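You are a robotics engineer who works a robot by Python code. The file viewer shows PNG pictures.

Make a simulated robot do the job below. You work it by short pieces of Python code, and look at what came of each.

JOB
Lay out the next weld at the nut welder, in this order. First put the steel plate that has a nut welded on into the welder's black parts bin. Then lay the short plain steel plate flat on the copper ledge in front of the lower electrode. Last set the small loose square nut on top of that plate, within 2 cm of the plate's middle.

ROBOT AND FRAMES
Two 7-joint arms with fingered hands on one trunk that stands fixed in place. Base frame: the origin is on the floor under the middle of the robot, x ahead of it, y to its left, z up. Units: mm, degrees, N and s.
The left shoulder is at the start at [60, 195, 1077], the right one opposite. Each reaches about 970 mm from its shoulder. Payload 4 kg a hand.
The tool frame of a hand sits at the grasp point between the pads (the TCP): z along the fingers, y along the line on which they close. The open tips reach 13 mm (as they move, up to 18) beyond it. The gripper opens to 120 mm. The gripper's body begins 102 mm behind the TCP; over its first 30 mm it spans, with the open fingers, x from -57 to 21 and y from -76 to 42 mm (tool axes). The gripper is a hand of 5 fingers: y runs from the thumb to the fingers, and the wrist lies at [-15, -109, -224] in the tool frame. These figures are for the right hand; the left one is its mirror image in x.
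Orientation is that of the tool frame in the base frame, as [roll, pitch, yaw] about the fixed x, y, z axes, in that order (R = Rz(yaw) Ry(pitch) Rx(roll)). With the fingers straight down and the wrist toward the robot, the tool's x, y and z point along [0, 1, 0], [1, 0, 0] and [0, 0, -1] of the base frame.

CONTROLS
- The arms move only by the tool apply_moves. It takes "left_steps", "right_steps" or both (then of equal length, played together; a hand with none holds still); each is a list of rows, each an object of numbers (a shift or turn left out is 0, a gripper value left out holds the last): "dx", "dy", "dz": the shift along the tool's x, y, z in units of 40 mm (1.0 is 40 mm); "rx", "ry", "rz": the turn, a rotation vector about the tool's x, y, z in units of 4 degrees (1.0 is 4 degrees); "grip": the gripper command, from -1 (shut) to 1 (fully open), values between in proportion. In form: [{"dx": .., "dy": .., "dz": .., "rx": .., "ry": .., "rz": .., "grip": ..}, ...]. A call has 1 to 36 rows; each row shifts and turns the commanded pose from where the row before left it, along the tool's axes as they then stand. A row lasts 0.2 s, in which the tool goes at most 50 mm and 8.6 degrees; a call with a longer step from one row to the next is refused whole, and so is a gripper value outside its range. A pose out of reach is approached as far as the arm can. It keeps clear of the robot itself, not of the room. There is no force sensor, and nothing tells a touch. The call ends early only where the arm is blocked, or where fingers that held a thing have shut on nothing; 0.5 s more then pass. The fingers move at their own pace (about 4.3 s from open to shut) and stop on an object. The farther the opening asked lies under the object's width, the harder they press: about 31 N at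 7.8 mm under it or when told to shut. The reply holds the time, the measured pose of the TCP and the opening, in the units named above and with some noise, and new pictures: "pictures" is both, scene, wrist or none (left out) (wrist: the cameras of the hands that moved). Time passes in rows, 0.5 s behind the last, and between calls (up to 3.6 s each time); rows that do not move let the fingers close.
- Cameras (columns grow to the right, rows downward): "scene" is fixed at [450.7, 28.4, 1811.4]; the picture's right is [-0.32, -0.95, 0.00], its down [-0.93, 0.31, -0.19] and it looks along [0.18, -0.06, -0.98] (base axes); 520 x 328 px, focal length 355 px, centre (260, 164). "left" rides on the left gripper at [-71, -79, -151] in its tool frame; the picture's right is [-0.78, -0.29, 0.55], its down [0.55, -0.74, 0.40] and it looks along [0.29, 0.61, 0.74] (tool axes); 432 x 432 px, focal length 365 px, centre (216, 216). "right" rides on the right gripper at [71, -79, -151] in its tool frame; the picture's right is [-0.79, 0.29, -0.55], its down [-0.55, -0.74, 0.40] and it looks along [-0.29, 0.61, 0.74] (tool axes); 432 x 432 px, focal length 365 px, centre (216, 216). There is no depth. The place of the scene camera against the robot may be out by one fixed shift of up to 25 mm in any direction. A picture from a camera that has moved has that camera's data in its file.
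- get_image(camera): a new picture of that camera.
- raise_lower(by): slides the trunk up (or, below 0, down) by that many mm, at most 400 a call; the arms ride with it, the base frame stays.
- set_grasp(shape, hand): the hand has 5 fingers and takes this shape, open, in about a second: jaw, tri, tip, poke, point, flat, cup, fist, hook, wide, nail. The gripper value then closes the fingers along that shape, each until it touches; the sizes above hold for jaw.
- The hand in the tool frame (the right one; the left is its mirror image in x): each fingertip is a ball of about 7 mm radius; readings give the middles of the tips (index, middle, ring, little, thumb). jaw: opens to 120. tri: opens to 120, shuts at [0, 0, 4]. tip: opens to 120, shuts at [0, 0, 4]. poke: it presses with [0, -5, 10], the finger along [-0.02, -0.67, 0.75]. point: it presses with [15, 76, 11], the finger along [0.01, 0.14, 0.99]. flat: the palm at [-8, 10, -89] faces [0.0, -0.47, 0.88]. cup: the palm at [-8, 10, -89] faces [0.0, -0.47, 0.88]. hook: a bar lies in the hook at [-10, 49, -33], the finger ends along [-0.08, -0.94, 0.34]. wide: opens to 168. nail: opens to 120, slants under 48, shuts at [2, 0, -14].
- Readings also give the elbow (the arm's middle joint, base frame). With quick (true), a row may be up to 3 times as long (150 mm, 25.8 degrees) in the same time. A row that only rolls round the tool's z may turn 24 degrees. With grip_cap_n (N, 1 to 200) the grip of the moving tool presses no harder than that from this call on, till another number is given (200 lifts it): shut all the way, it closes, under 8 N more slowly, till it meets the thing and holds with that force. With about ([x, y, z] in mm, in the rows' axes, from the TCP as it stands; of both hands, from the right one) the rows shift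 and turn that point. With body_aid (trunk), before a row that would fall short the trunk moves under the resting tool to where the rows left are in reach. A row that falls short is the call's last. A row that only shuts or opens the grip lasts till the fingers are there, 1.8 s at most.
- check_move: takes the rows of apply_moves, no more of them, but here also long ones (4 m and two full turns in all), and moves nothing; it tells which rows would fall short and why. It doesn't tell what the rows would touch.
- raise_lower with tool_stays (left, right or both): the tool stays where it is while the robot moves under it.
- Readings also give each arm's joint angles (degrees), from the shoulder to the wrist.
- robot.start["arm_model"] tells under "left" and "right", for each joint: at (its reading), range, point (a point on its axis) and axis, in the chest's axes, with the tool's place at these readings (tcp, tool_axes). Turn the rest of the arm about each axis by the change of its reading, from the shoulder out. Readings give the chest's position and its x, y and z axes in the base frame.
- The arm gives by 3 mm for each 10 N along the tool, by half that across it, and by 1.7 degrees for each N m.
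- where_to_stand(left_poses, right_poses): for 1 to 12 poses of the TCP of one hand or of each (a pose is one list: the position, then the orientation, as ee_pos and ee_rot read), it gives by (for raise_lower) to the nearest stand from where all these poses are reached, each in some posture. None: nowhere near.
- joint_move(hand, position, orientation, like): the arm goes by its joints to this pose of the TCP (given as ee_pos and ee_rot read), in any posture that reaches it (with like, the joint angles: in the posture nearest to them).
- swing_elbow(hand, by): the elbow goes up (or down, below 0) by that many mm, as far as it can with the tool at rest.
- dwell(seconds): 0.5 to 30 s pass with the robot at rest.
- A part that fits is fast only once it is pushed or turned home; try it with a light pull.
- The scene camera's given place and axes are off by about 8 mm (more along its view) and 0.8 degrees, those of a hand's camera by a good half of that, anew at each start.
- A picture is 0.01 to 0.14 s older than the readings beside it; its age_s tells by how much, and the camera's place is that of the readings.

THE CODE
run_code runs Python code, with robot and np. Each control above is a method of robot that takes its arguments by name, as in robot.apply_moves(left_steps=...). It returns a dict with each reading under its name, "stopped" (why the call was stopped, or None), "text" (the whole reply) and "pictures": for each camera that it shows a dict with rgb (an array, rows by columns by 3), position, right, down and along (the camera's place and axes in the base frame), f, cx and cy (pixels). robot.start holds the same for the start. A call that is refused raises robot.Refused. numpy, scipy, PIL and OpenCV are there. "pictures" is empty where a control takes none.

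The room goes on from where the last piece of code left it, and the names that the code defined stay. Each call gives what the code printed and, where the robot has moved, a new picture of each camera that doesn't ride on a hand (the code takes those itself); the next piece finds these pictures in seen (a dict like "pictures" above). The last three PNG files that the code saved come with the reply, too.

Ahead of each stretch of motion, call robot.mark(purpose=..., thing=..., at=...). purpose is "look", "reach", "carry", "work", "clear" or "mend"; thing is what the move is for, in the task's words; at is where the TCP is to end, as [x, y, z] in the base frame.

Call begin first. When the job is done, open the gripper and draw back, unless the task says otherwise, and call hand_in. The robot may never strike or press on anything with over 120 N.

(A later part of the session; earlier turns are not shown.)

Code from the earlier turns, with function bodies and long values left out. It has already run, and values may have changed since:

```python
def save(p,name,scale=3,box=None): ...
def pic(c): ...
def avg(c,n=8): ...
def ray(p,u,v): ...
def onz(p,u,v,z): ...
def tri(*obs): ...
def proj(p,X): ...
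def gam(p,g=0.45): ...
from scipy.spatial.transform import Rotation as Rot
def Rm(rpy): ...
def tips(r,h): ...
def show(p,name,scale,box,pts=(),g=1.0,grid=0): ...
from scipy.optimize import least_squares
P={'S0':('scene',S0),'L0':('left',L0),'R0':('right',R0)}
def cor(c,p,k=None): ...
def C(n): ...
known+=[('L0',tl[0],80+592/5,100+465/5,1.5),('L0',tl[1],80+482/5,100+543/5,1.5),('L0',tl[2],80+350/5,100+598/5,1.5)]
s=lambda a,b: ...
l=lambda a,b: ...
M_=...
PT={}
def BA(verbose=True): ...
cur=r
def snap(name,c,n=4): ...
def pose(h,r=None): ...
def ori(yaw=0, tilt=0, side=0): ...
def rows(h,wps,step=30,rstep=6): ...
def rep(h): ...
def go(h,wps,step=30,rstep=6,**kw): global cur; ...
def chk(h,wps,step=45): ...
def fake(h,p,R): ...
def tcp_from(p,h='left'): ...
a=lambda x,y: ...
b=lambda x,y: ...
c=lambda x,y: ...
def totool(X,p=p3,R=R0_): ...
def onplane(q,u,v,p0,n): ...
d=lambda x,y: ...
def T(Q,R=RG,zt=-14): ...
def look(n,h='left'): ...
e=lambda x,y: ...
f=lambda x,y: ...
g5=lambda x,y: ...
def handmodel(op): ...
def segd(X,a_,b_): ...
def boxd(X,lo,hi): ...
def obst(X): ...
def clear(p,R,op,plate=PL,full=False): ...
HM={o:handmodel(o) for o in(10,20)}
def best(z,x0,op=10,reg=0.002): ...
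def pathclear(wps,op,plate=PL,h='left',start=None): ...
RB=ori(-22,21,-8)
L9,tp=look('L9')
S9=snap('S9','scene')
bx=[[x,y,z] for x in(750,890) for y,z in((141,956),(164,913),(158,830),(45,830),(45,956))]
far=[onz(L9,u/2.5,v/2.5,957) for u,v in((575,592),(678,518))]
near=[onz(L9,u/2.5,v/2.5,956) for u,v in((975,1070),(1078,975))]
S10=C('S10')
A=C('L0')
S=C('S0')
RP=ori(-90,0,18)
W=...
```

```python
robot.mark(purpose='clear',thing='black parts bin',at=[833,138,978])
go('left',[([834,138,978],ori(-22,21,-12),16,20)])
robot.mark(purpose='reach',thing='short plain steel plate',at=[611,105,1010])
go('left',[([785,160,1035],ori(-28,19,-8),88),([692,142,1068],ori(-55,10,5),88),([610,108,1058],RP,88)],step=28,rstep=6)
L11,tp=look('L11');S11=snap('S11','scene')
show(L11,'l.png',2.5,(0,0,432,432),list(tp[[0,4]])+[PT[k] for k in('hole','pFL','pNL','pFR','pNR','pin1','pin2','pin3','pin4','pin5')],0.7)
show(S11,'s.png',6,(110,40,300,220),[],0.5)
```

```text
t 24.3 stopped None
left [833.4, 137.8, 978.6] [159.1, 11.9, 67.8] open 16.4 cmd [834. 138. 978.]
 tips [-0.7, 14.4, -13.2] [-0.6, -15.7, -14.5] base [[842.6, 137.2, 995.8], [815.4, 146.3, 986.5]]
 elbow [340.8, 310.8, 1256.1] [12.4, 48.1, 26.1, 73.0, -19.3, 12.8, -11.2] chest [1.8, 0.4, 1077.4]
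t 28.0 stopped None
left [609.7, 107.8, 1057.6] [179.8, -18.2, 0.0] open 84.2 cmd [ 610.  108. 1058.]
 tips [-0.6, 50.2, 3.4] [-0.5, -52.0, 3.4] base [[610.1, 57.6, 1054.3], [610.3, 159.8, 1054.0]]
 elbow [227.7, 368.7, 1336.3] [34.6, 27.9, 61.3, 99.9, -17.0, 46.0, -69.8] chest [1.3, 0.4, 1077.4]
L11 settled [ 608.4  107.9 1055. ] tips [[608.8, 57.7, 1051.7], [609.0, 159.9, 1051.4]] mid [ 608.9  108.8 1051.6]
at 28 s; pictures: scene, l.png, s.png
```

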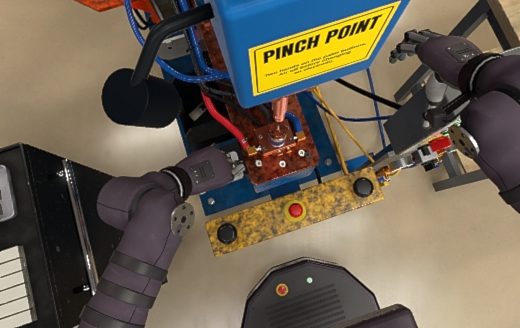

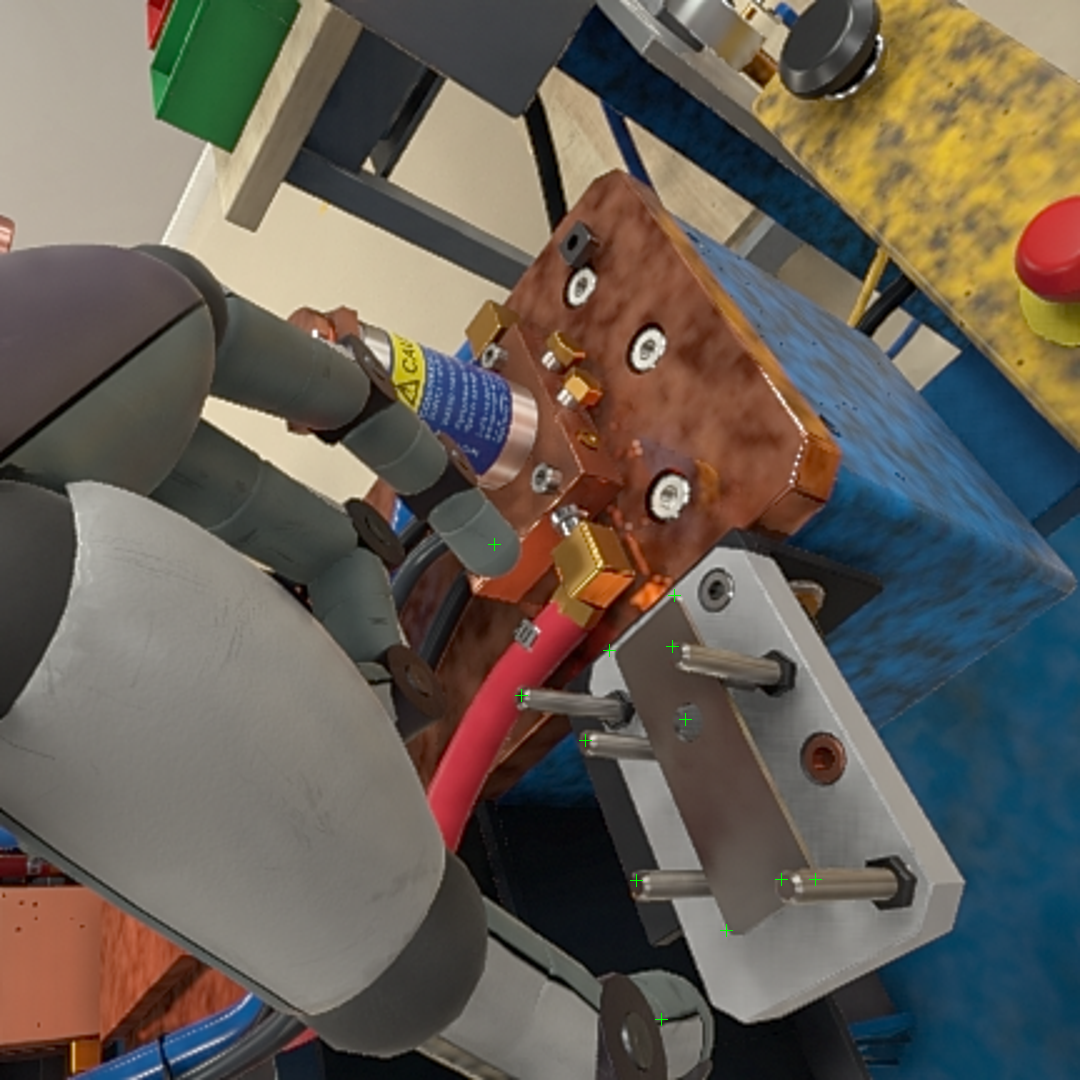

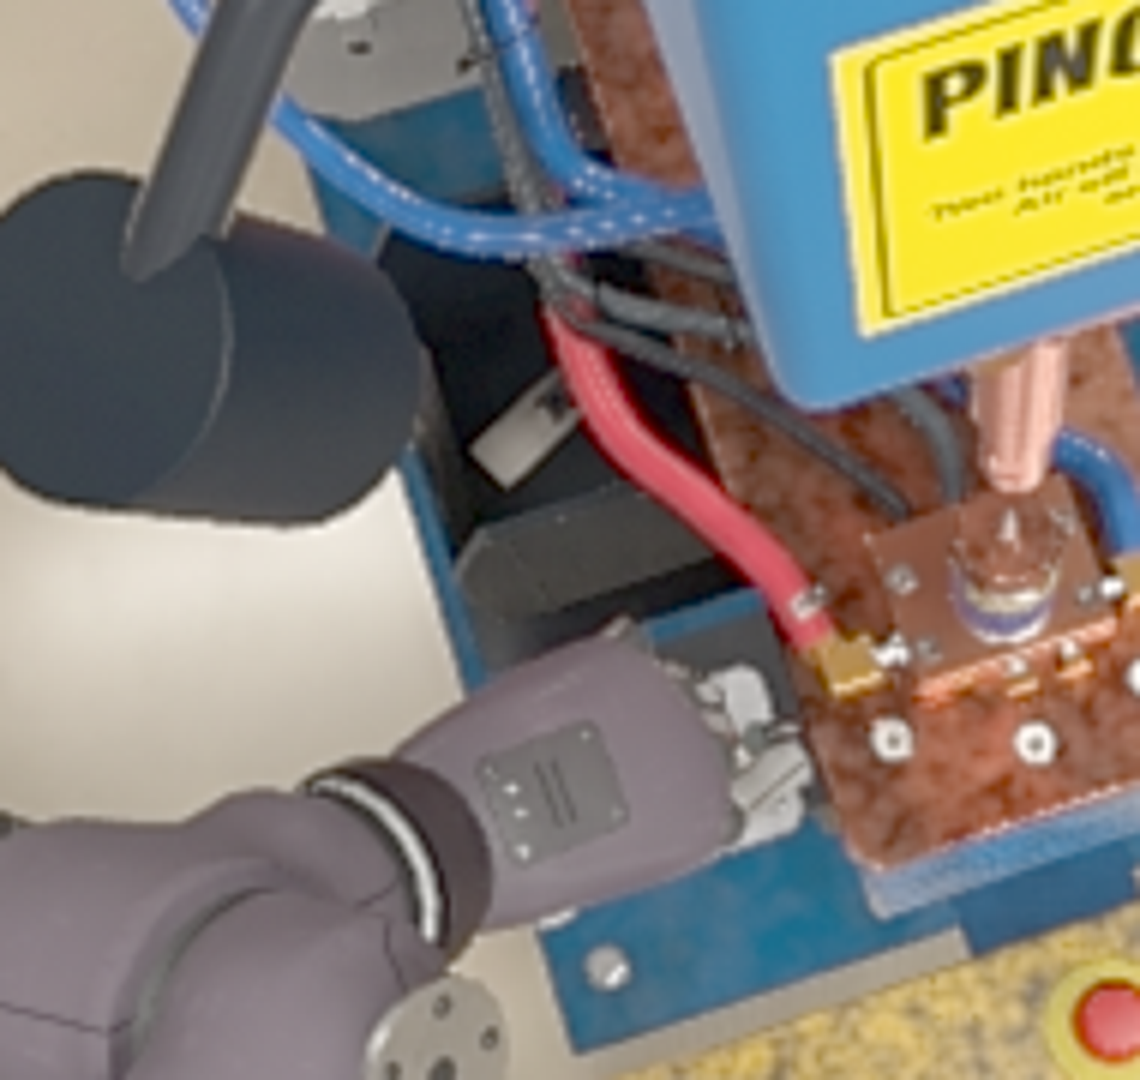

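```python
show(L11,'a.png',6,(170,190,380,400),[],0.7)
show(L11,'b.png',7,(170,60,340,230),[],0.7)
show(L11,'c.png',8,(170,340,310,432),[],0.7)
for n in('L0','L1','L2','L3','L4','L5','L6','L9','L11'):
    q=P[n][1];print(n,q['position'].round(1),q['along'].round(4))
```

```text
L0 [ 432.7  166.8 1374.5] [ 0.6133  0.2861 -0.7363]
L1 [ 433.   167.  1374.8] [ 0.6125  0.2867 -0.7367]
L2 [ 434.8  136.9 1362.9] [ 0.6119  0.2864 -0.7372]
L3 [ 448.4    5.3 1284.5] [ 0.6107  0.2885 -0.7374]
L4 [ 420.4    4.  1214.2] [ 0.7211 -0.1423 -0.6781]
L5 [ 466.    41.5 1111.3] [ 0.5183 -0.6103 -0.5991]
L6 [ 473.9   41.5 1085. ] [ 0.5178 -0.6103 -0.5995]
L9 [ 695.9  144.5 1101.1] [ 0.8402 -0.1459 -0.5224]
L11 [ 494.9  187.9 1176.4] [ 0.5022 -0.6142 -0.6088]
at 28 s; pictures: a.png, b.png, c.png
```

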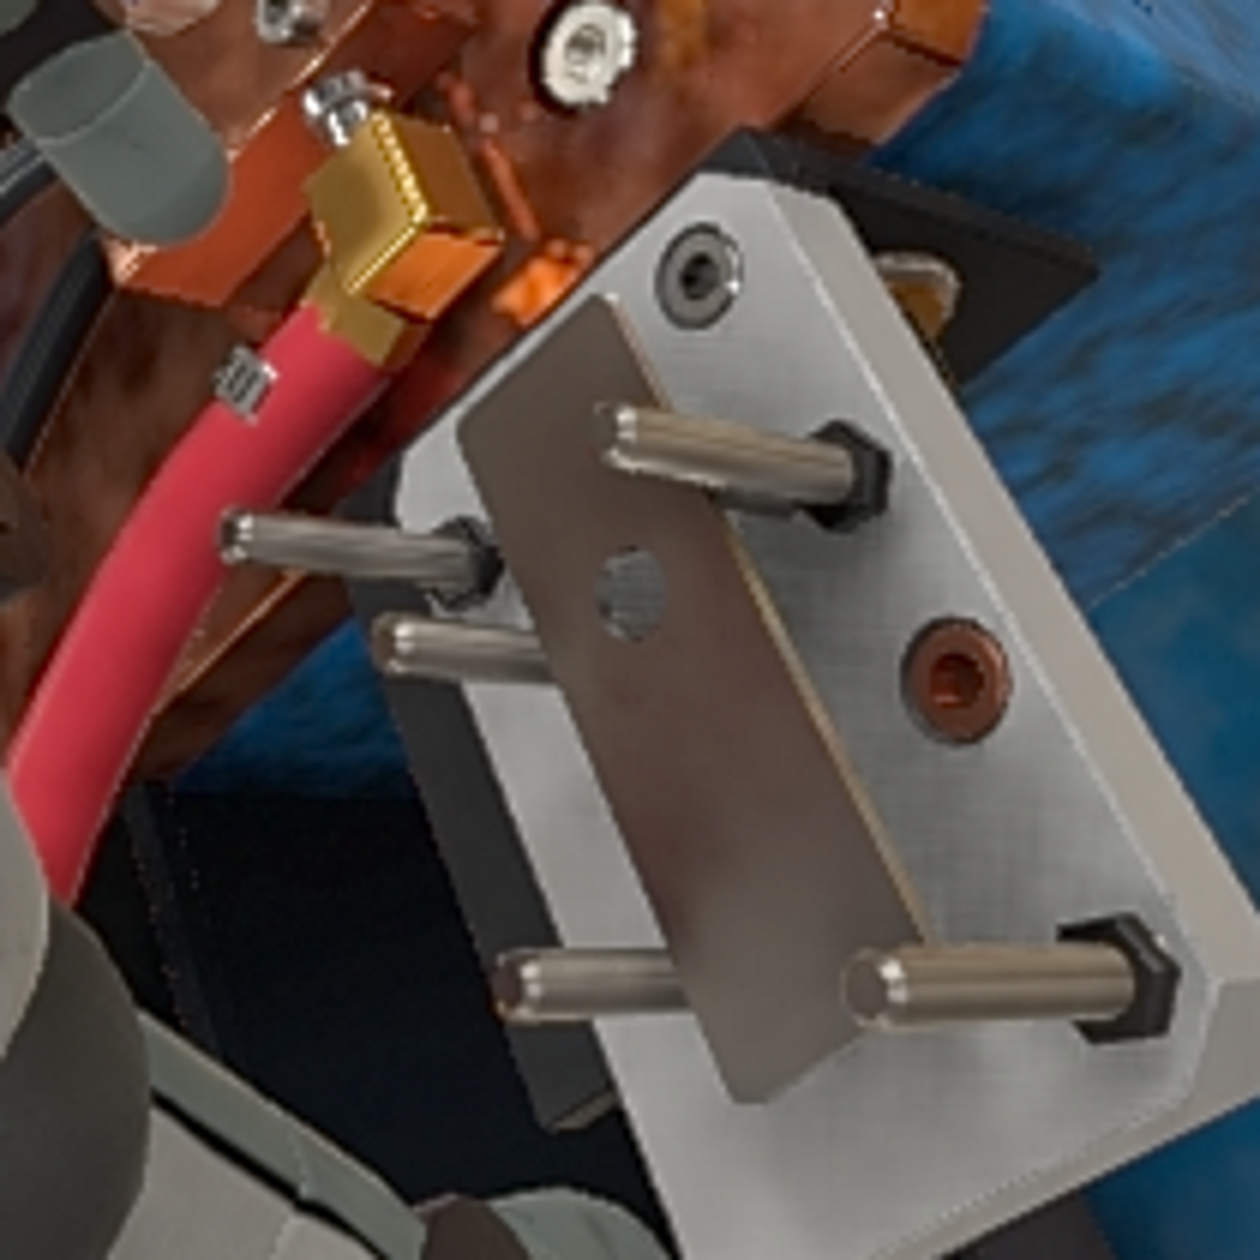

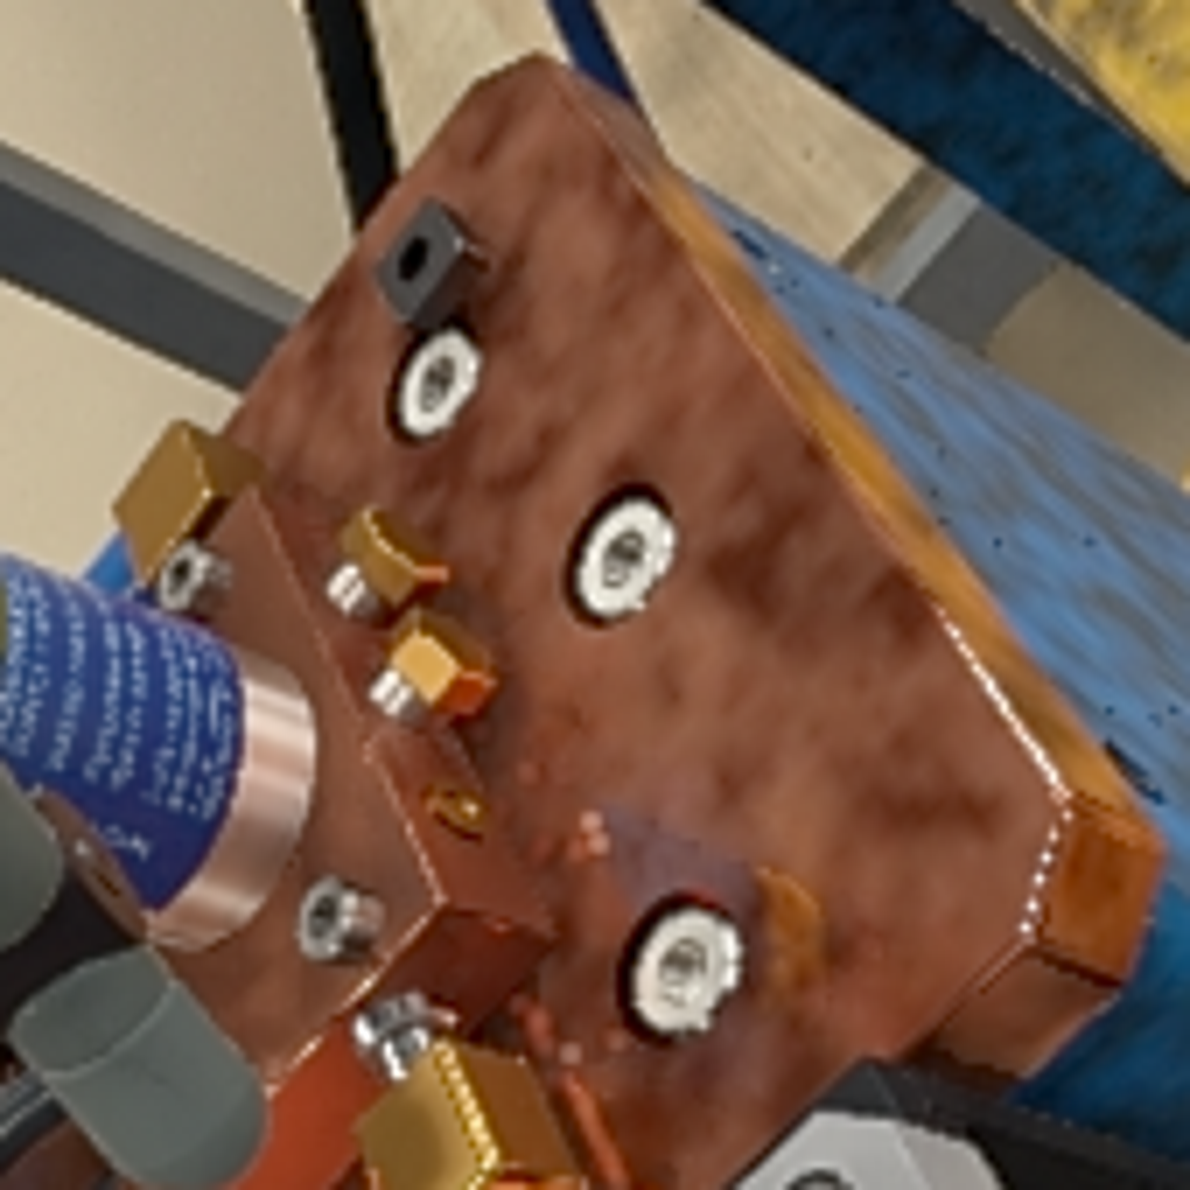

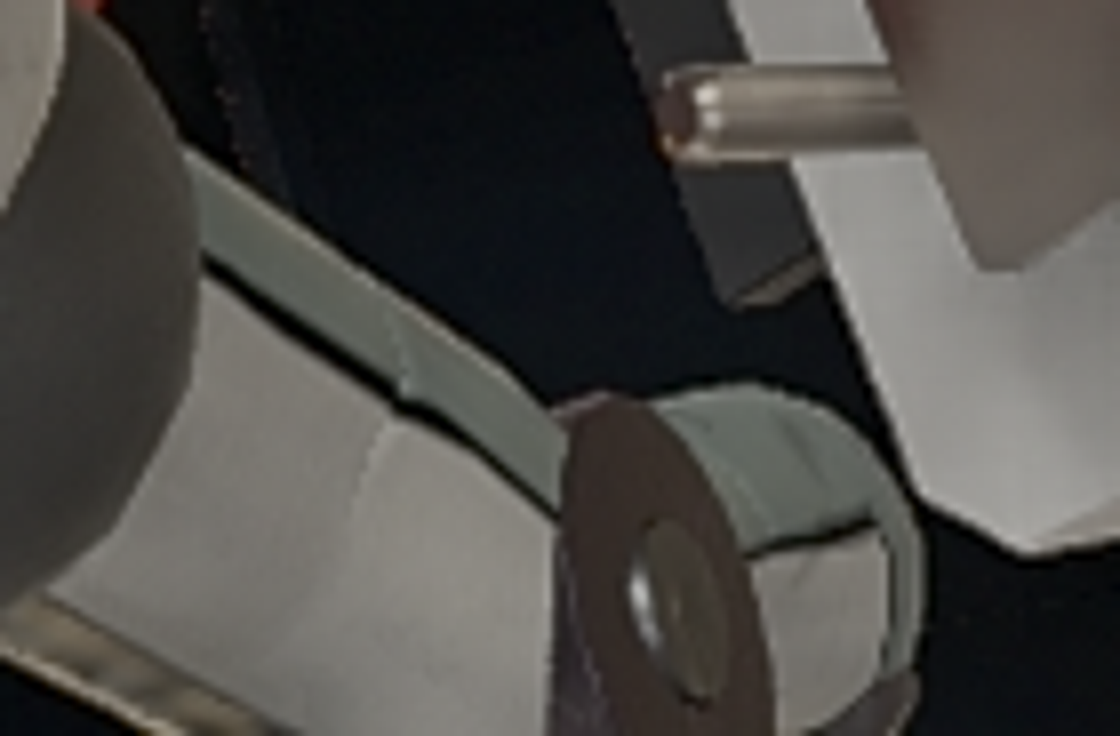

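```python
h6=lambda x,y:('L11',170+x/6,190+y/6)
h7=lambda x,y:('L11',170+x/7,60+y/7)
M_['hole']+=[h6(631,594)];M_['cu']+=[h6(952,680)];M_['scr']+=[h6(695,276)];M_['pFL']+=[h6(737,1112)];M_['pFR']+=[h6(453,428)];M_['pNR']+=[h6(599,283)]
M_['nut']+=[h7(412,260)];M_['boltR']+=[h7(434,384)];M_['boltL']+=[h7(682,968)];M_['blkNL']+=[h7(441,903)];M_['scrNL']+=[h7(323,915)];M_['scrNR']+=[h7(179,573)]
M_['boltM']=[h7(622,558),('S11',110+1035/6,40+743/6)]
M_['pin1']+=[h6(510,986)];M_['pin2']+=[h6(382,642)];M_['pin3']+=[h6(226,537)];M_['pin4']+=[h6(605,435)];M_['pin5']+=[h6(866,988)]
known+=[('L11',tp[0],170+160/6,190+178/6,2),('L11',tp[4],170+755/8,340+560/8,2.5)]
BA(False)
for k in('wn','nut','wFL','wNL','wFR','wNR','boltL','boltM','boltR','fit1','fit2','blkNL','hole','pFL','pFR','pNR','pNL','pin1','pin2','pin3','pin4','pin5','cu','scr'): print(k,PT[k].round(1),[float(np.linalg.norm(proj(C(o[0]),PT[k])-o[1:3]).round(1)) for o in M_[k]])
L11=C('L11');p11=tcp_from(P['L11'][1]);R11=Rm(cur['left_ee_rot'])
for n,(u,v) in dict(idx=(170+160/6,190+178/6),idxDIP=(178,196),th=(170+755/8,340+560/8),thIP=(236,412)).items():
    print(n,[totool(onplane(L11,u,v,p11+R11[:,0]*x,R11[:,0]),p11,R11).tolist() for x in(-1.5,-0.5,0.5)])
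```

```text
{'scene': [-7.05, 7.0, 14.62, 0.19, -1.58, 0.19], 'left': [2.14, 1.99, 6.12, -0.28, 0.2, 0.08], 'right': [-0.0, -0.0, 0.0, 0.0, 0.0, 0.0]}
known [('S0', [0.7, -0.9]), ('S0', [-0.4, -0.1]), ('S0', [-0.5, 0.5]), ('S0', [-0.2, -0.1]), ('S0', [-0.0, -0.9]), ('S0', [0.6, -0.2]), ('L0', [0.0, -0.0]), ('L0', [0.3, 0.3]), ('L0', [0.4, 0.2]), ('L11', [0.7, -2.0]), ('L11', [0.6, -1.2])]
wn [587.6 -37.2 972.2] [0.6, 0.3, 0.4, 0.4]
nut [ 593.2 -107.6  970.3] [0.5, 0.2, 0.7, 0.6]
wFL [600.5   7.7 966.1] [0.3, 0.2, 0.4, 0.3]
wNL [574.7   7.7 967.1] [0.9, 0.1, 0.7, 0.3]
wFR [600.  -66.7 966.3] [0.5, 0.5, 0.4]
wNR [575.5 -66.5 966. ] [0.3, 0.3, 0.2]
boltL [612.1   9.6 963.1] [0.4, 0.0, 0.7, 0.3, 0.2]
boltM [592.9 -43.7 962.7] [0.1, 0.2]
boltR [602.7 -95.5 963.3] [0.9, 0.1, 0.7, 0.8]
fit1 [613.7 -45.7 972. ] [0.4, 0.4]
fit2 [612.3 -67.2 972.6] [0.2, 0.3]
blkNL [625.3  -7.  982.3] [0.3, 0.6, 0.7, 0.3]
hole [ 613.4   97.4 1004.5] [0.2, 0.3, 0.4, 0.4, 0.3]
pFL [ 625.4  142.4 1005.2] [0.2, 1.2, 0.6, 1.0, 0.5]
pFR [ 626.4   68.1 1003.9] [0.8, 0.4, 1.5, 0.5]
pNR [ 600.9   68.4 1004.9] [0.2, 0.6, 0.5]
pNL [ 600.7  142.  1005.4] [0.1, 0.1]
pin1 [ 630.1  128.3 1021.9] [0.1, 0.8, 1.1, 0.4]
pin2 [ 630.1   93.8 1022.1] [0.2, 0.6, 1.4, 0.3]
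pin3 [ 645.7   71.  1021.9] [0.2, 0.4, 0.9, 0.7]
pin4 [ 597.    92.3 1021.1] [0.6, 1.1, 0.4]
pin5 [ 596.6  144.3 1021.7] [0.5, 0.9, 0.7, 0.3]
cu [598.  114.6 984. ] [0.1, 0.1, 0.2, 0.4, 0.2]
scr [601.8  61.9 984.3] [0.1, 0.1, 0.0]
idx [[-1.5, 46.1, -0.3], [-0.5, 47.9, 1.8], [0.5, 49.8, 3.9]]
idxDIP [[-1.5, 56.9, -12.9], [-0.5, 58.9, -10.9], [0.5, 60.9, -9.0]]
th [[-1.5, -52.8, 0.3], [-0.5, -52.5, 2.5], [0.5, -52.1, 4.6]]
thIP [[-1.5, -53.5, -21.9], [-0.5, -53.1, -20.1], [0.5, -52.7, -18.3]]
at 28 s; pictures: none, as the robot has not moved
```

```python
robot.mark(purpose='reach',thing='short plain steel plate',at=[613,104,1007])
go('left',[([614,104,1035],RP,88,12),([614,104,1008.5],RP,88,7)])
L12,tp=look('L12')
show(L12,'l.png',4,(140,150,380,432),list(tp[[0,4]])+[PT[k] for k in('hole','pFL','pNL','pFR','pNR','pin1','pin2','pin3','pin4','pin5','cu','scr')],0.7)
```

```text
t 29.7 stopped None
left [614.1, 103.2, 1007.0] [-180.0, -17.9, -0.1] open 84.2 cmd [ 614.   104.  1008.5]
 tips [-0.6, 50.2, 3.4] [-0.5, -52.0, 3.4] base [[614.5, 53.0, 1003.6], [614.8, 155.2, 1003.6]]
 elbow [243.9, 374.6, 1319.0] [34.2, 31.7, 58.8, 103.6, -21.3, 40.2, -69.1] chest [1.3, 0.5, 1077.1]
L12 settled [ 612.7  104.2 1005.2] tips [[613.1, 54.0, 1001.8], [613.4, 156.2, 1001.8]] mid [ 613.2  105.1 1001.8]
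at 30 s; pictures: scene, l.png
```

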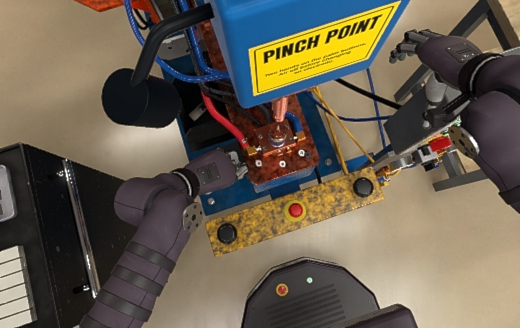

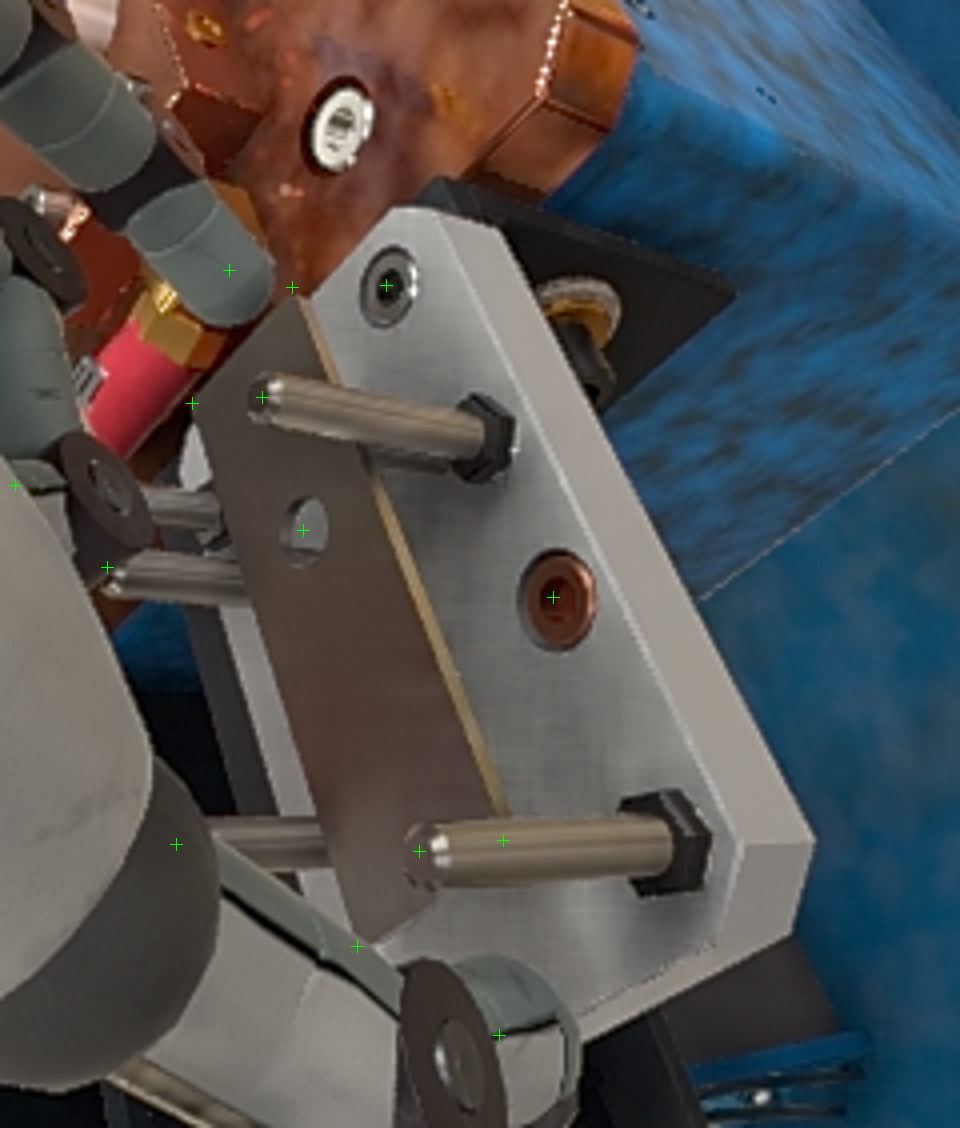

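```python
go('left',[([614,104,1009.5],RP,0),([614,104,1009.5],RP,0)],grip_cap_n=6)
L13,tp=look('L13')
show(L13,'l.png',4,(140,150,380,432),list(tp[[0,4]])+[PT[k] for k in('hole','pFL','pNL','pFR','pNR','cu','scr')],0.7)
```

```text
t 30.6 stopped None
left [614.2, 104.6, 1008.0] [179.9, -18.2, -0.1] open 69.4 cmd [ 614.   104.  1009.5]
 tips [0.1, 37.7, 2.2] [-0.3, -41.5, 3.1] base [[614.9, 66.9, 1006.0], [615.0, 146.1, 1004.9]]
 elbow [245.0, 374.2, 1318.7] [34.2, 31.6, 58.9, 103.5, -21.2, 40.4, -69.2] chest [1.3, 0.6, 1077.1]
L13 settled [ 612.8  104.5 1006.5] tips [[613.5, 66.8, 1004.5], [613.6, 146.0, 1003.4]] mid [ 613.5  106.4 1003.9]
at 31 s; pictures: scene, l.png
```

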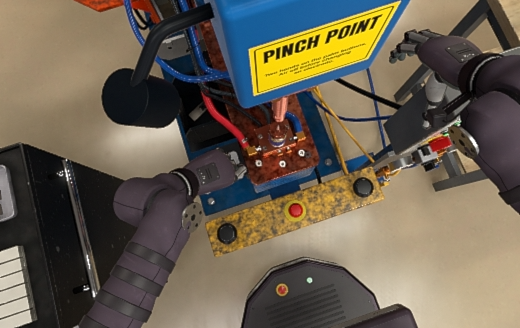

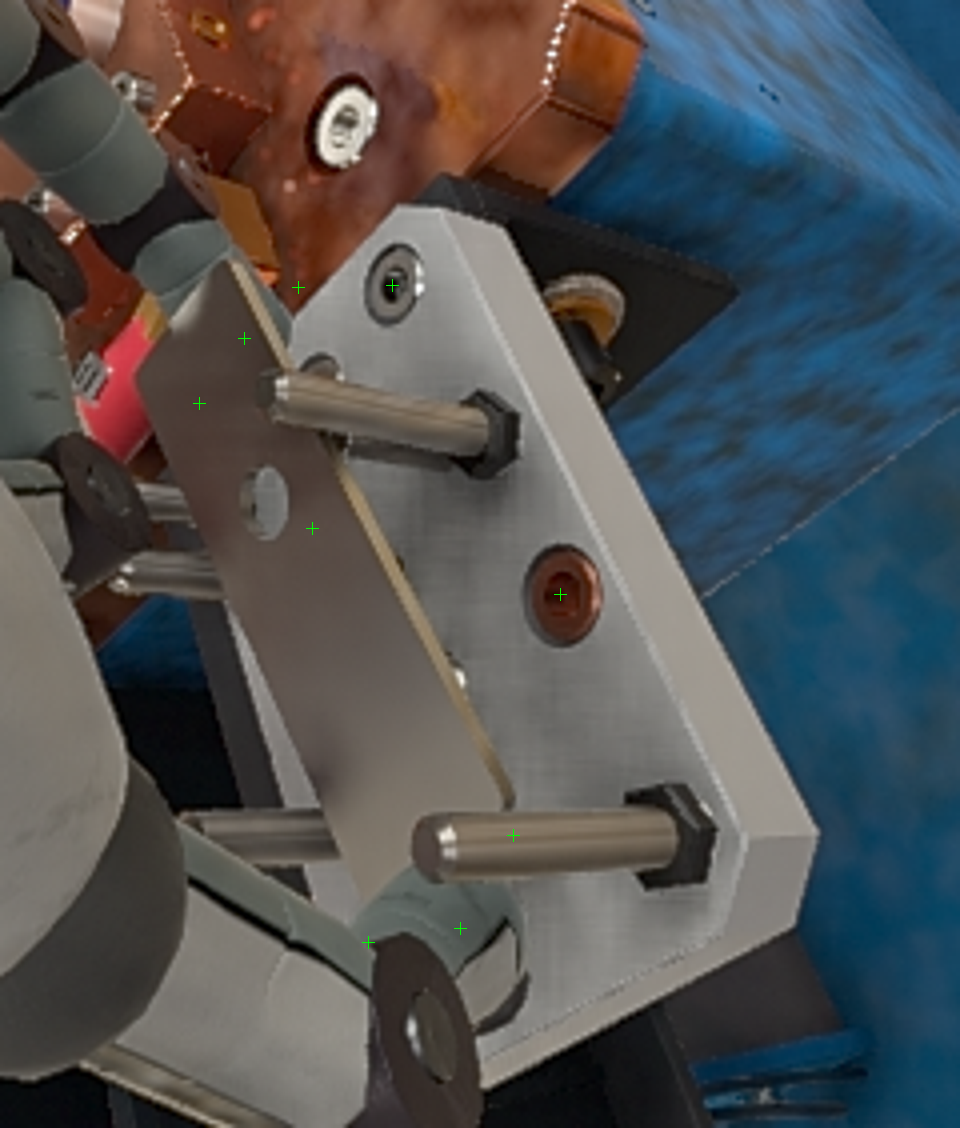

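```python
L14,tp=look('L14')
show(L14,'l.png',5,(140,180,320,432),list(tp[[0,4]]),0.7)
print(np.abs(P['L14'][1]['rgb']-P['L13'][1]['rgb']).mean())
def fitplate(q,obs,x0):
    # plate frame: u along the length (+ = left end), v across (+ = far)
    loc={'FR':(12.5,-37.5),'NR':(-12.5,-37.5),'FL':(12.5,37.5),'NL':(-12.5,37.5),'hole':(0,-7.7)}
    def Wd(x,k): return x[:3]+Rot.from_euler('xyz',x[3:],degrees=True).apply([*loc[k],0])
    so=least_squares(lambda x:np.concatenate([proj(q,Wd(x,k))-uv for k,uv in obs.items()]+[(x-x0)*0.02]),np.array(x0,float))
    print(so.x.round(1),np.abs(so.fun).max().round(2),{k:Wd(so.x,k).round(1).tolist() for k in loc});return so.x
m=lambda x,y:(140+x/4,150+y/4)
fitplate(C('L12'),dict(FR=m(186,403),NR=m(293,283),FL=m(361,953),hole=m(304,531)),np.array([613,105,1004,0,0,0]))
fitplate(C('L13'),dict(FR=m(132,373),NR=m(225,254),NL=m(505,806),hole=m(264,502)),np.array([613,105,1008,0,0,0]))
```

```text
L14 settled [ 612.8  104.5 1006.5] tips [[613.5, 66.8, 1004.5], [613.6, 146.0, 1003.4]] mid [ 613.5  106.4 1003.9]
1.3532615490683584
[ 6.119e+02  1.060e+02  1.006e+03  1.000e+00 -1.700e+00  1.600e+00] 0.33 {'FR': [625.5, 68.9, 1005.7], 'NR': [600.5, 68.2, 1005.0], 'FL': [623.3, 143.8, 1007.0], 'NL': [598.4, 143.1, 1006.2], 'hole': [612.1, 98.3, 1005.8]}
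[ 6.1380e+02  1.0160e+02  1.0093e+03 -8.2000e+00  2.6000e+00  1.0000e-01] 0.3 {'FR': [626.6, 64.6, 1014.1], 'NR': [601.6, 64.5, 1015.2], 'FL': [626.0, 138.8, 1003.4], 'NL': [601.1, 138.7, 1004.5], 'hole': [613.9, 94.0, 1010.4]}
at 31 s; pictures: l.png
```

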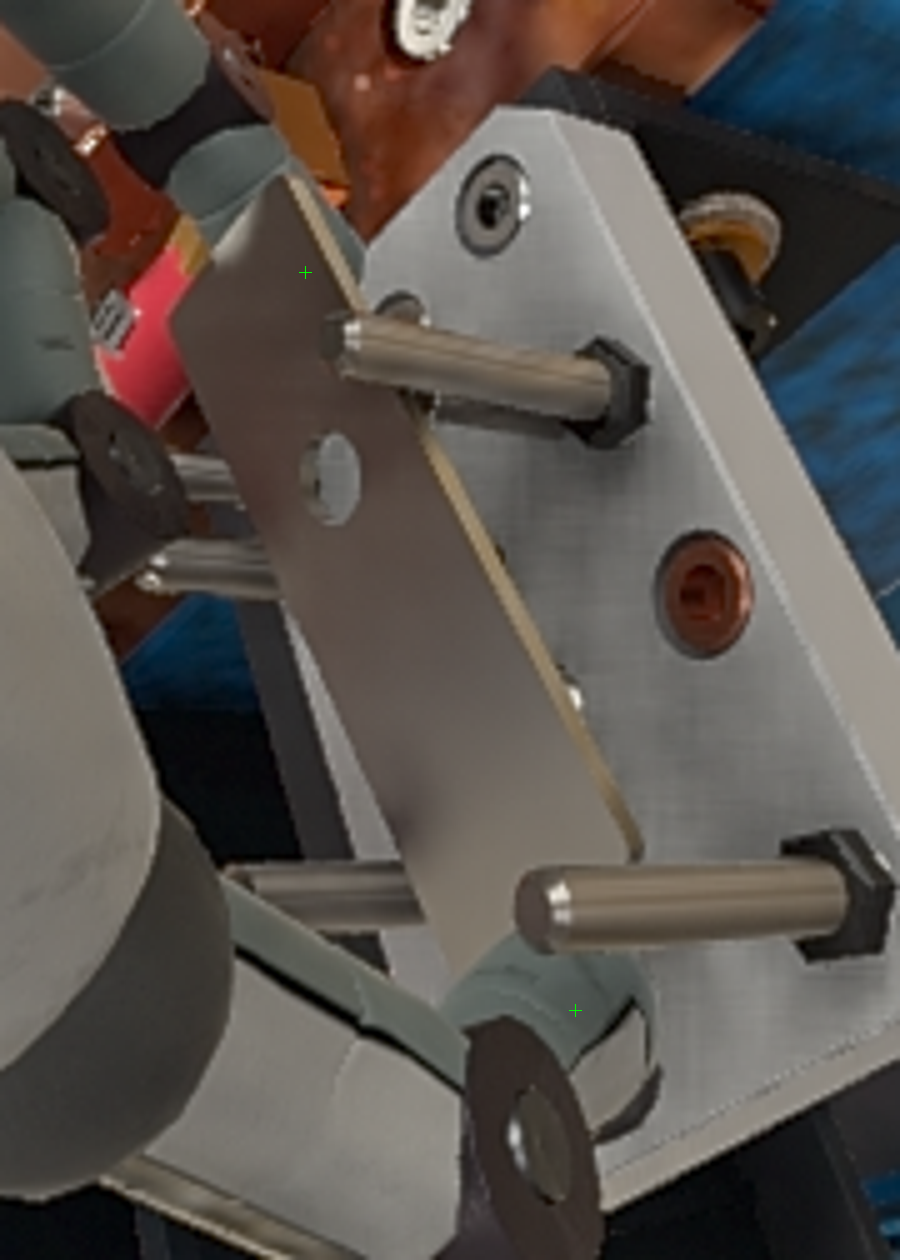

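```python
robot.mark(purpose='carry',thing='short plain steel plate',at=[585,-36,977])
go('left',[([614,104,1041],RP,0,8)],grip_cap_n=4)
L15,tp=look('L15')
show(L15,'l.png',5,(140,180,320,432),list(tp[[0,4]]),0.7)
```

```text
time_s: 32.0
left_ee_pos: [613.2, 103.3, 1040.1]
left_ee_rot: [179.8, -18.2, 0.0]
left_opening: 47.3
left_shape: nail
left_fingertips: [[0.2, 30.4, -12.7], [9.7, -7.4, -56.1], [23.9, -10.0, -66.0], [36.9, -11.0, -73.1], [-0.1, -32.6, -13.0]]
left_joint angles: [34.1, 29.8, 60.8, 100.8, -19.4, 44.3, -68.8]
left_elbow: [237.4, 370.4, 1329.5]
right_ee_pos: [607.2, -284.2, 1188.8]
right_ee_rot: [-179.9, 0.0, 89.9]
right_opening: 119.8
right_shape: jaw
right_fingertips: [[6.5, 66.0, 5.5], [-10.9, 67.0, 5.0], [-28.0, 69.1, 0.1], [-43.7, 69.4, -17.8], [-0.1, -68.0, 1.5]]
right_joint angles: [-12.1, 5.7, -2.7, 94.5, -29.6, 47.6, 16.6]
right_elbow: [131.6, -301.3, 1405.9]
left joints allow a turn about the tool's z of: [150.0, -40.0]
trunk travel left (down, up): [-499.0, 91.0]
chest position: [1.3, 0.4, 1077.1]
chest axes: [[1.0, 0.0, -0.0019], [0.0, 1.0, 0.0], [0.0019, 0.0, 1.0]]
stopped in row 4 (left hand): the held thing left the tool; the commanded pose is now the measured one
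t 32.0 stopped stopped in row 4 (left hand): the held thing left the tool; the commanded pose is now the measured one
left [613.2, 103.3, 1040.1] [179.8, -18.2, 0.0] open 47.3 cmd [ 613.2  103.3 1040.1]
 tips [0.2, 30.4, -12.7] [-0.1, -32.6, -13.0] base [[609.4, 72.9, 1052.3], [609.1, 135.9, 1052.3]]
 elbow [237.4, 370.4, 1329.5] [34.1, 29.8, 60.8, 100.8, -19.4, 44.3, -68.8] chest [1.3, 0.4, 1077.1]
L15 settled [ 612.   104.1 1039.4] tips [[608.2, 73.7, 1051.6], [607.9, 136.7, 1051.6]] mid [ 608.   105.2 1051.6]
at 32 s; pictures: scene, l.png
```

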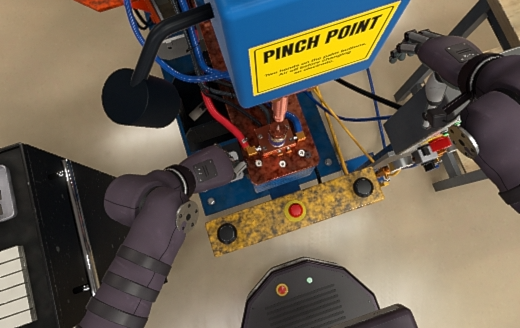

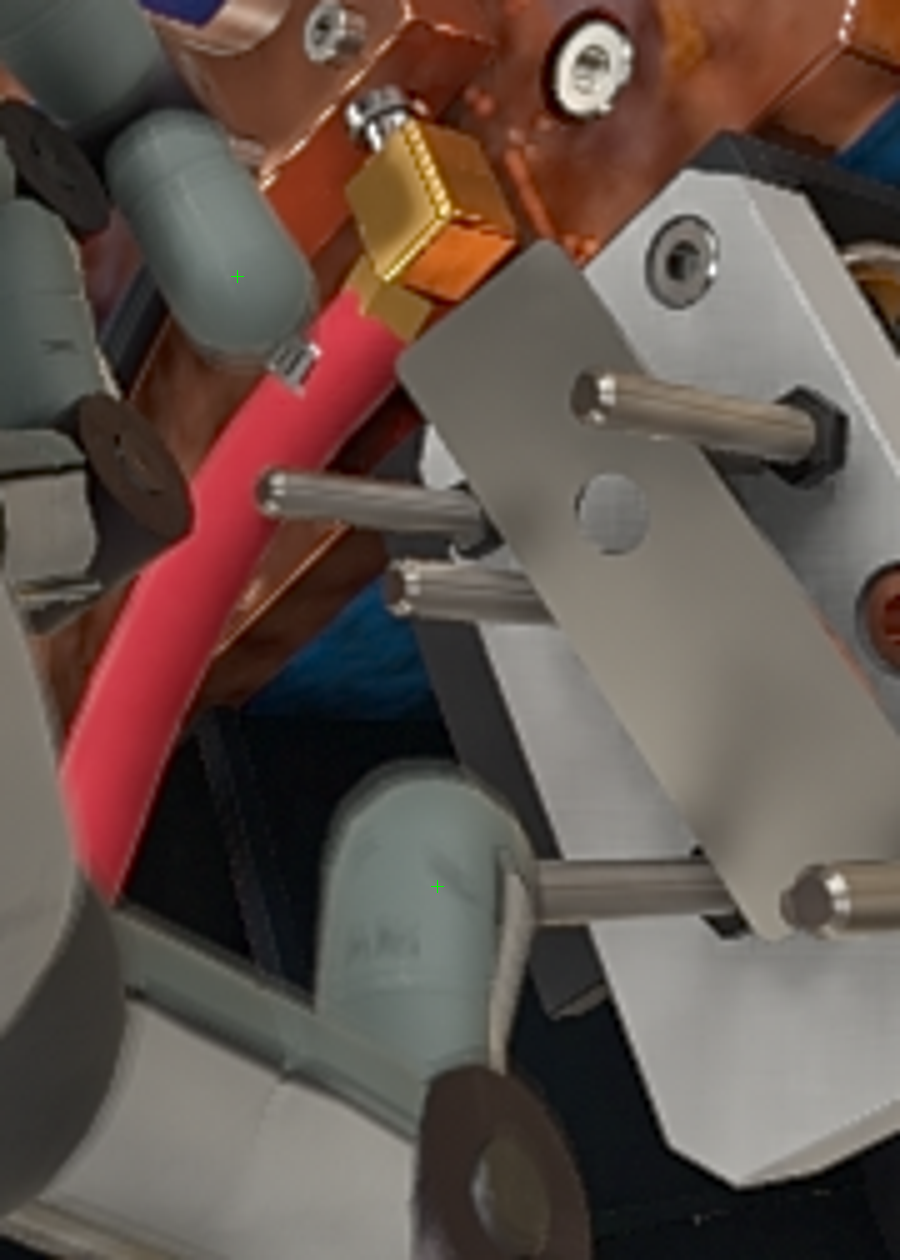

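```python
L16,tp=look('L16');S16=snap('S16','scene',8)
show(L16,'l.png',5.5,(180,190,400,432),[],0.7)
show(L16,'l2.png',2.3,(0,0,432,432),[],0.7)
show(S16,'s.png',10,(180,120,300,215),[],0.7)
```

```text
L16 settled [ 612.   104.3 1039.3] tips [[608.2, 73.9, 1051.5], [607.9, 136.9, 1051.5]] mid [ 608.   105.4 1051.5]
at 34 s; pictures: l.png, l2.png, s.png
```

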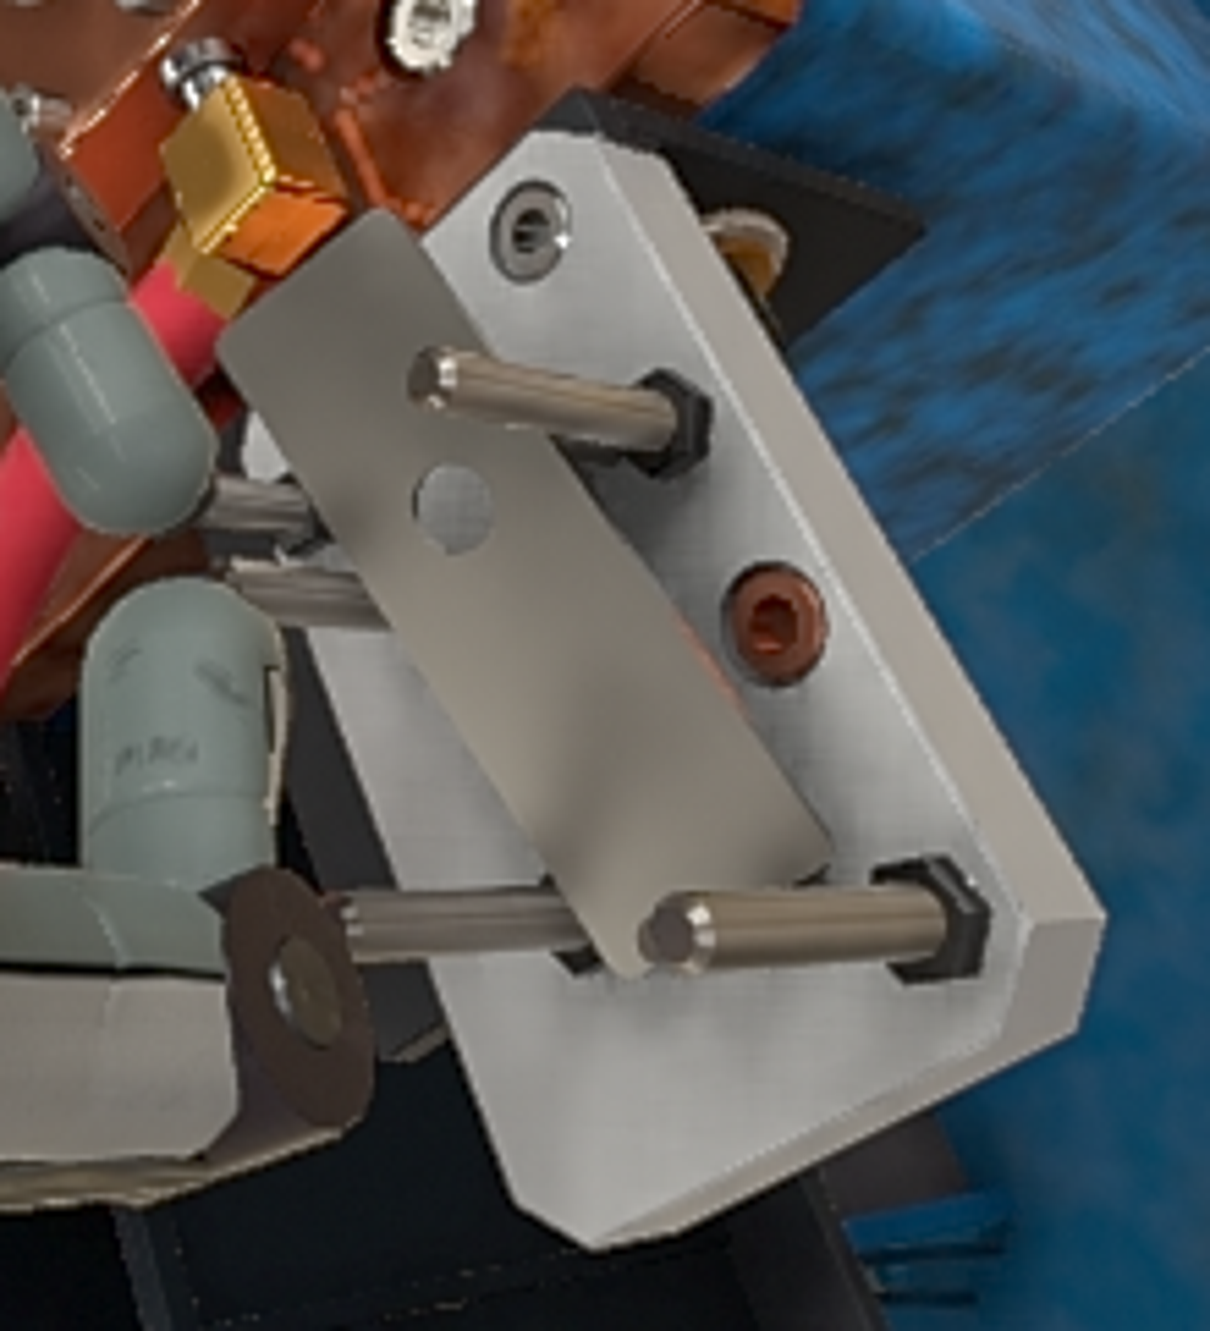

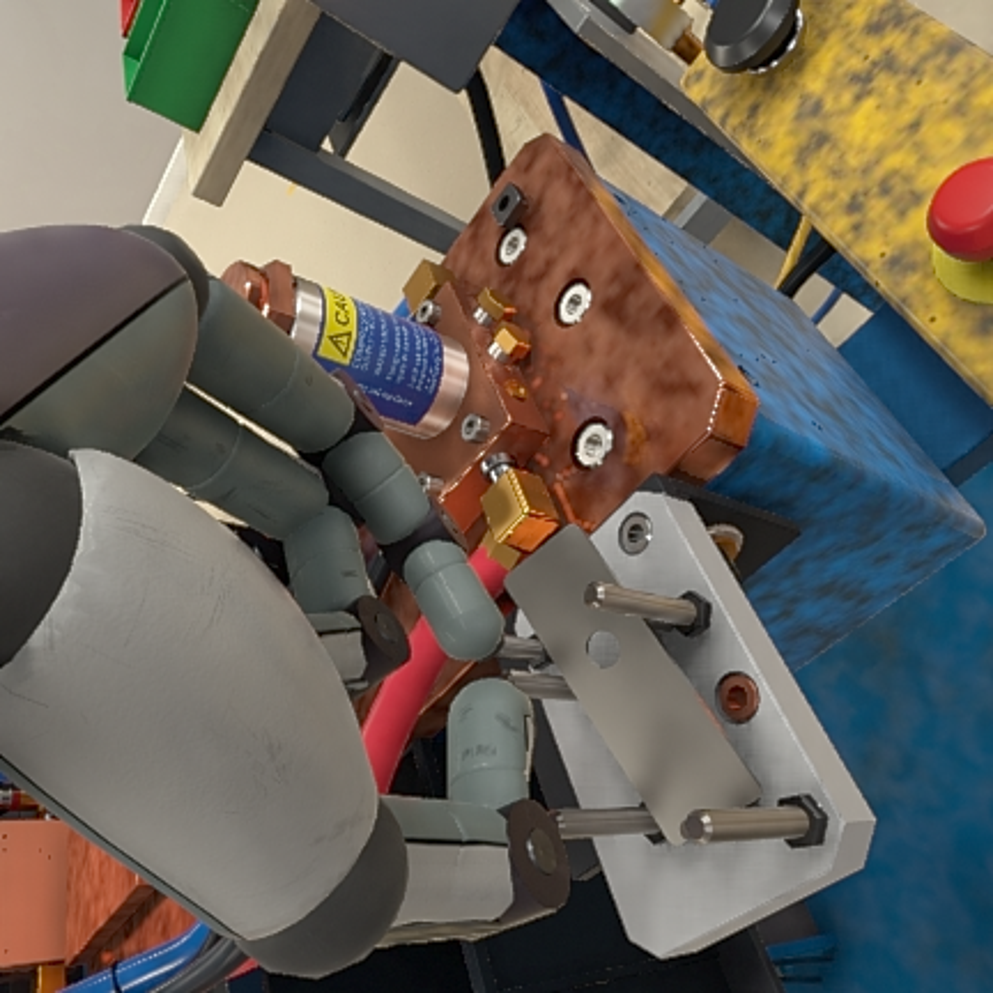

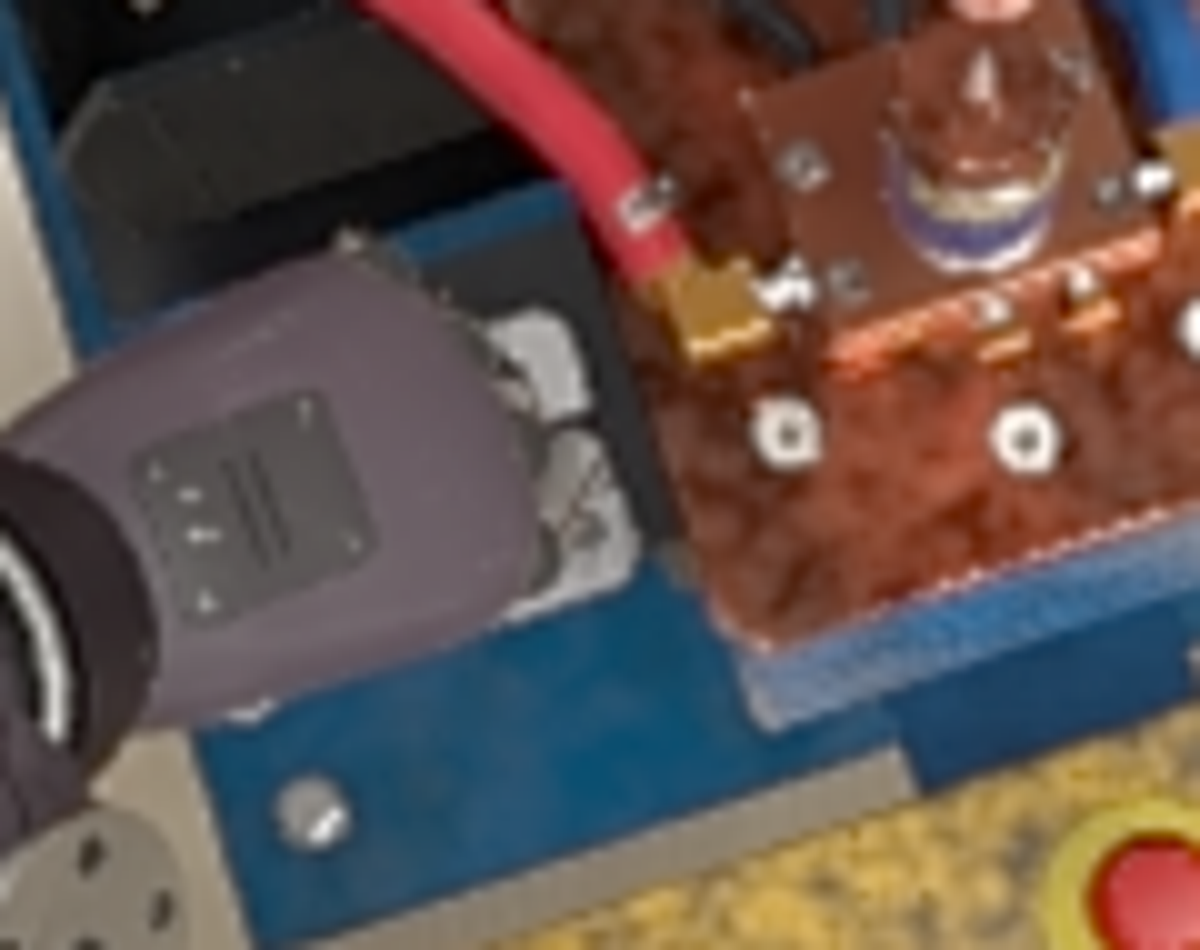

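```python
np.set_printoptions(suppress=True)
k5=lambda x,y:(180+x/5.5,190+y/5.5)
L16=C('L16')
for k,uv in dict(cu=k5(772,623),scr=k5(529,231),pin4=k5(422,377),pin5=k5(669,932)).items(): print(k,(proj(L16,PT[k])-uv).round(1))
X16=fitplate(L16,dict(FR=k5(209,344),NR=k5(385,198),FL=k5(625,990),NL=k5(838,852),hole=k5(452,508)),np.array([613,100,1005,-25,0,0]))
show(C('L13'),'a.png',8,(190,220,310,380),[],0.6)
show(C('L3'),'b.png',12,(230,225,305,300),[],0.6)
show(C('L2'),'c.png',12,(350,170,432,245),[],0.6)
```

```text
cu [-0.9  0.6]
scr [-0.8  0.5]
pin4 [0.4 1.4]
pin5 [0.3 0.4]
[ 611.9  101.6 1002.1  -18.8  -13.2    3.8] 0.39 {'FR': [623.6, 66.9, 1016.7], 'NR': [599.4, 65.3, 1011.0], 'FL': [624.5, 138.0, 993.1], 'NL': [600.2, 136.4, 987.4], 'hole': [611.8, 94.3, 1004.5]}
at 34 s; pictures: a.png, b.png, c.png
```

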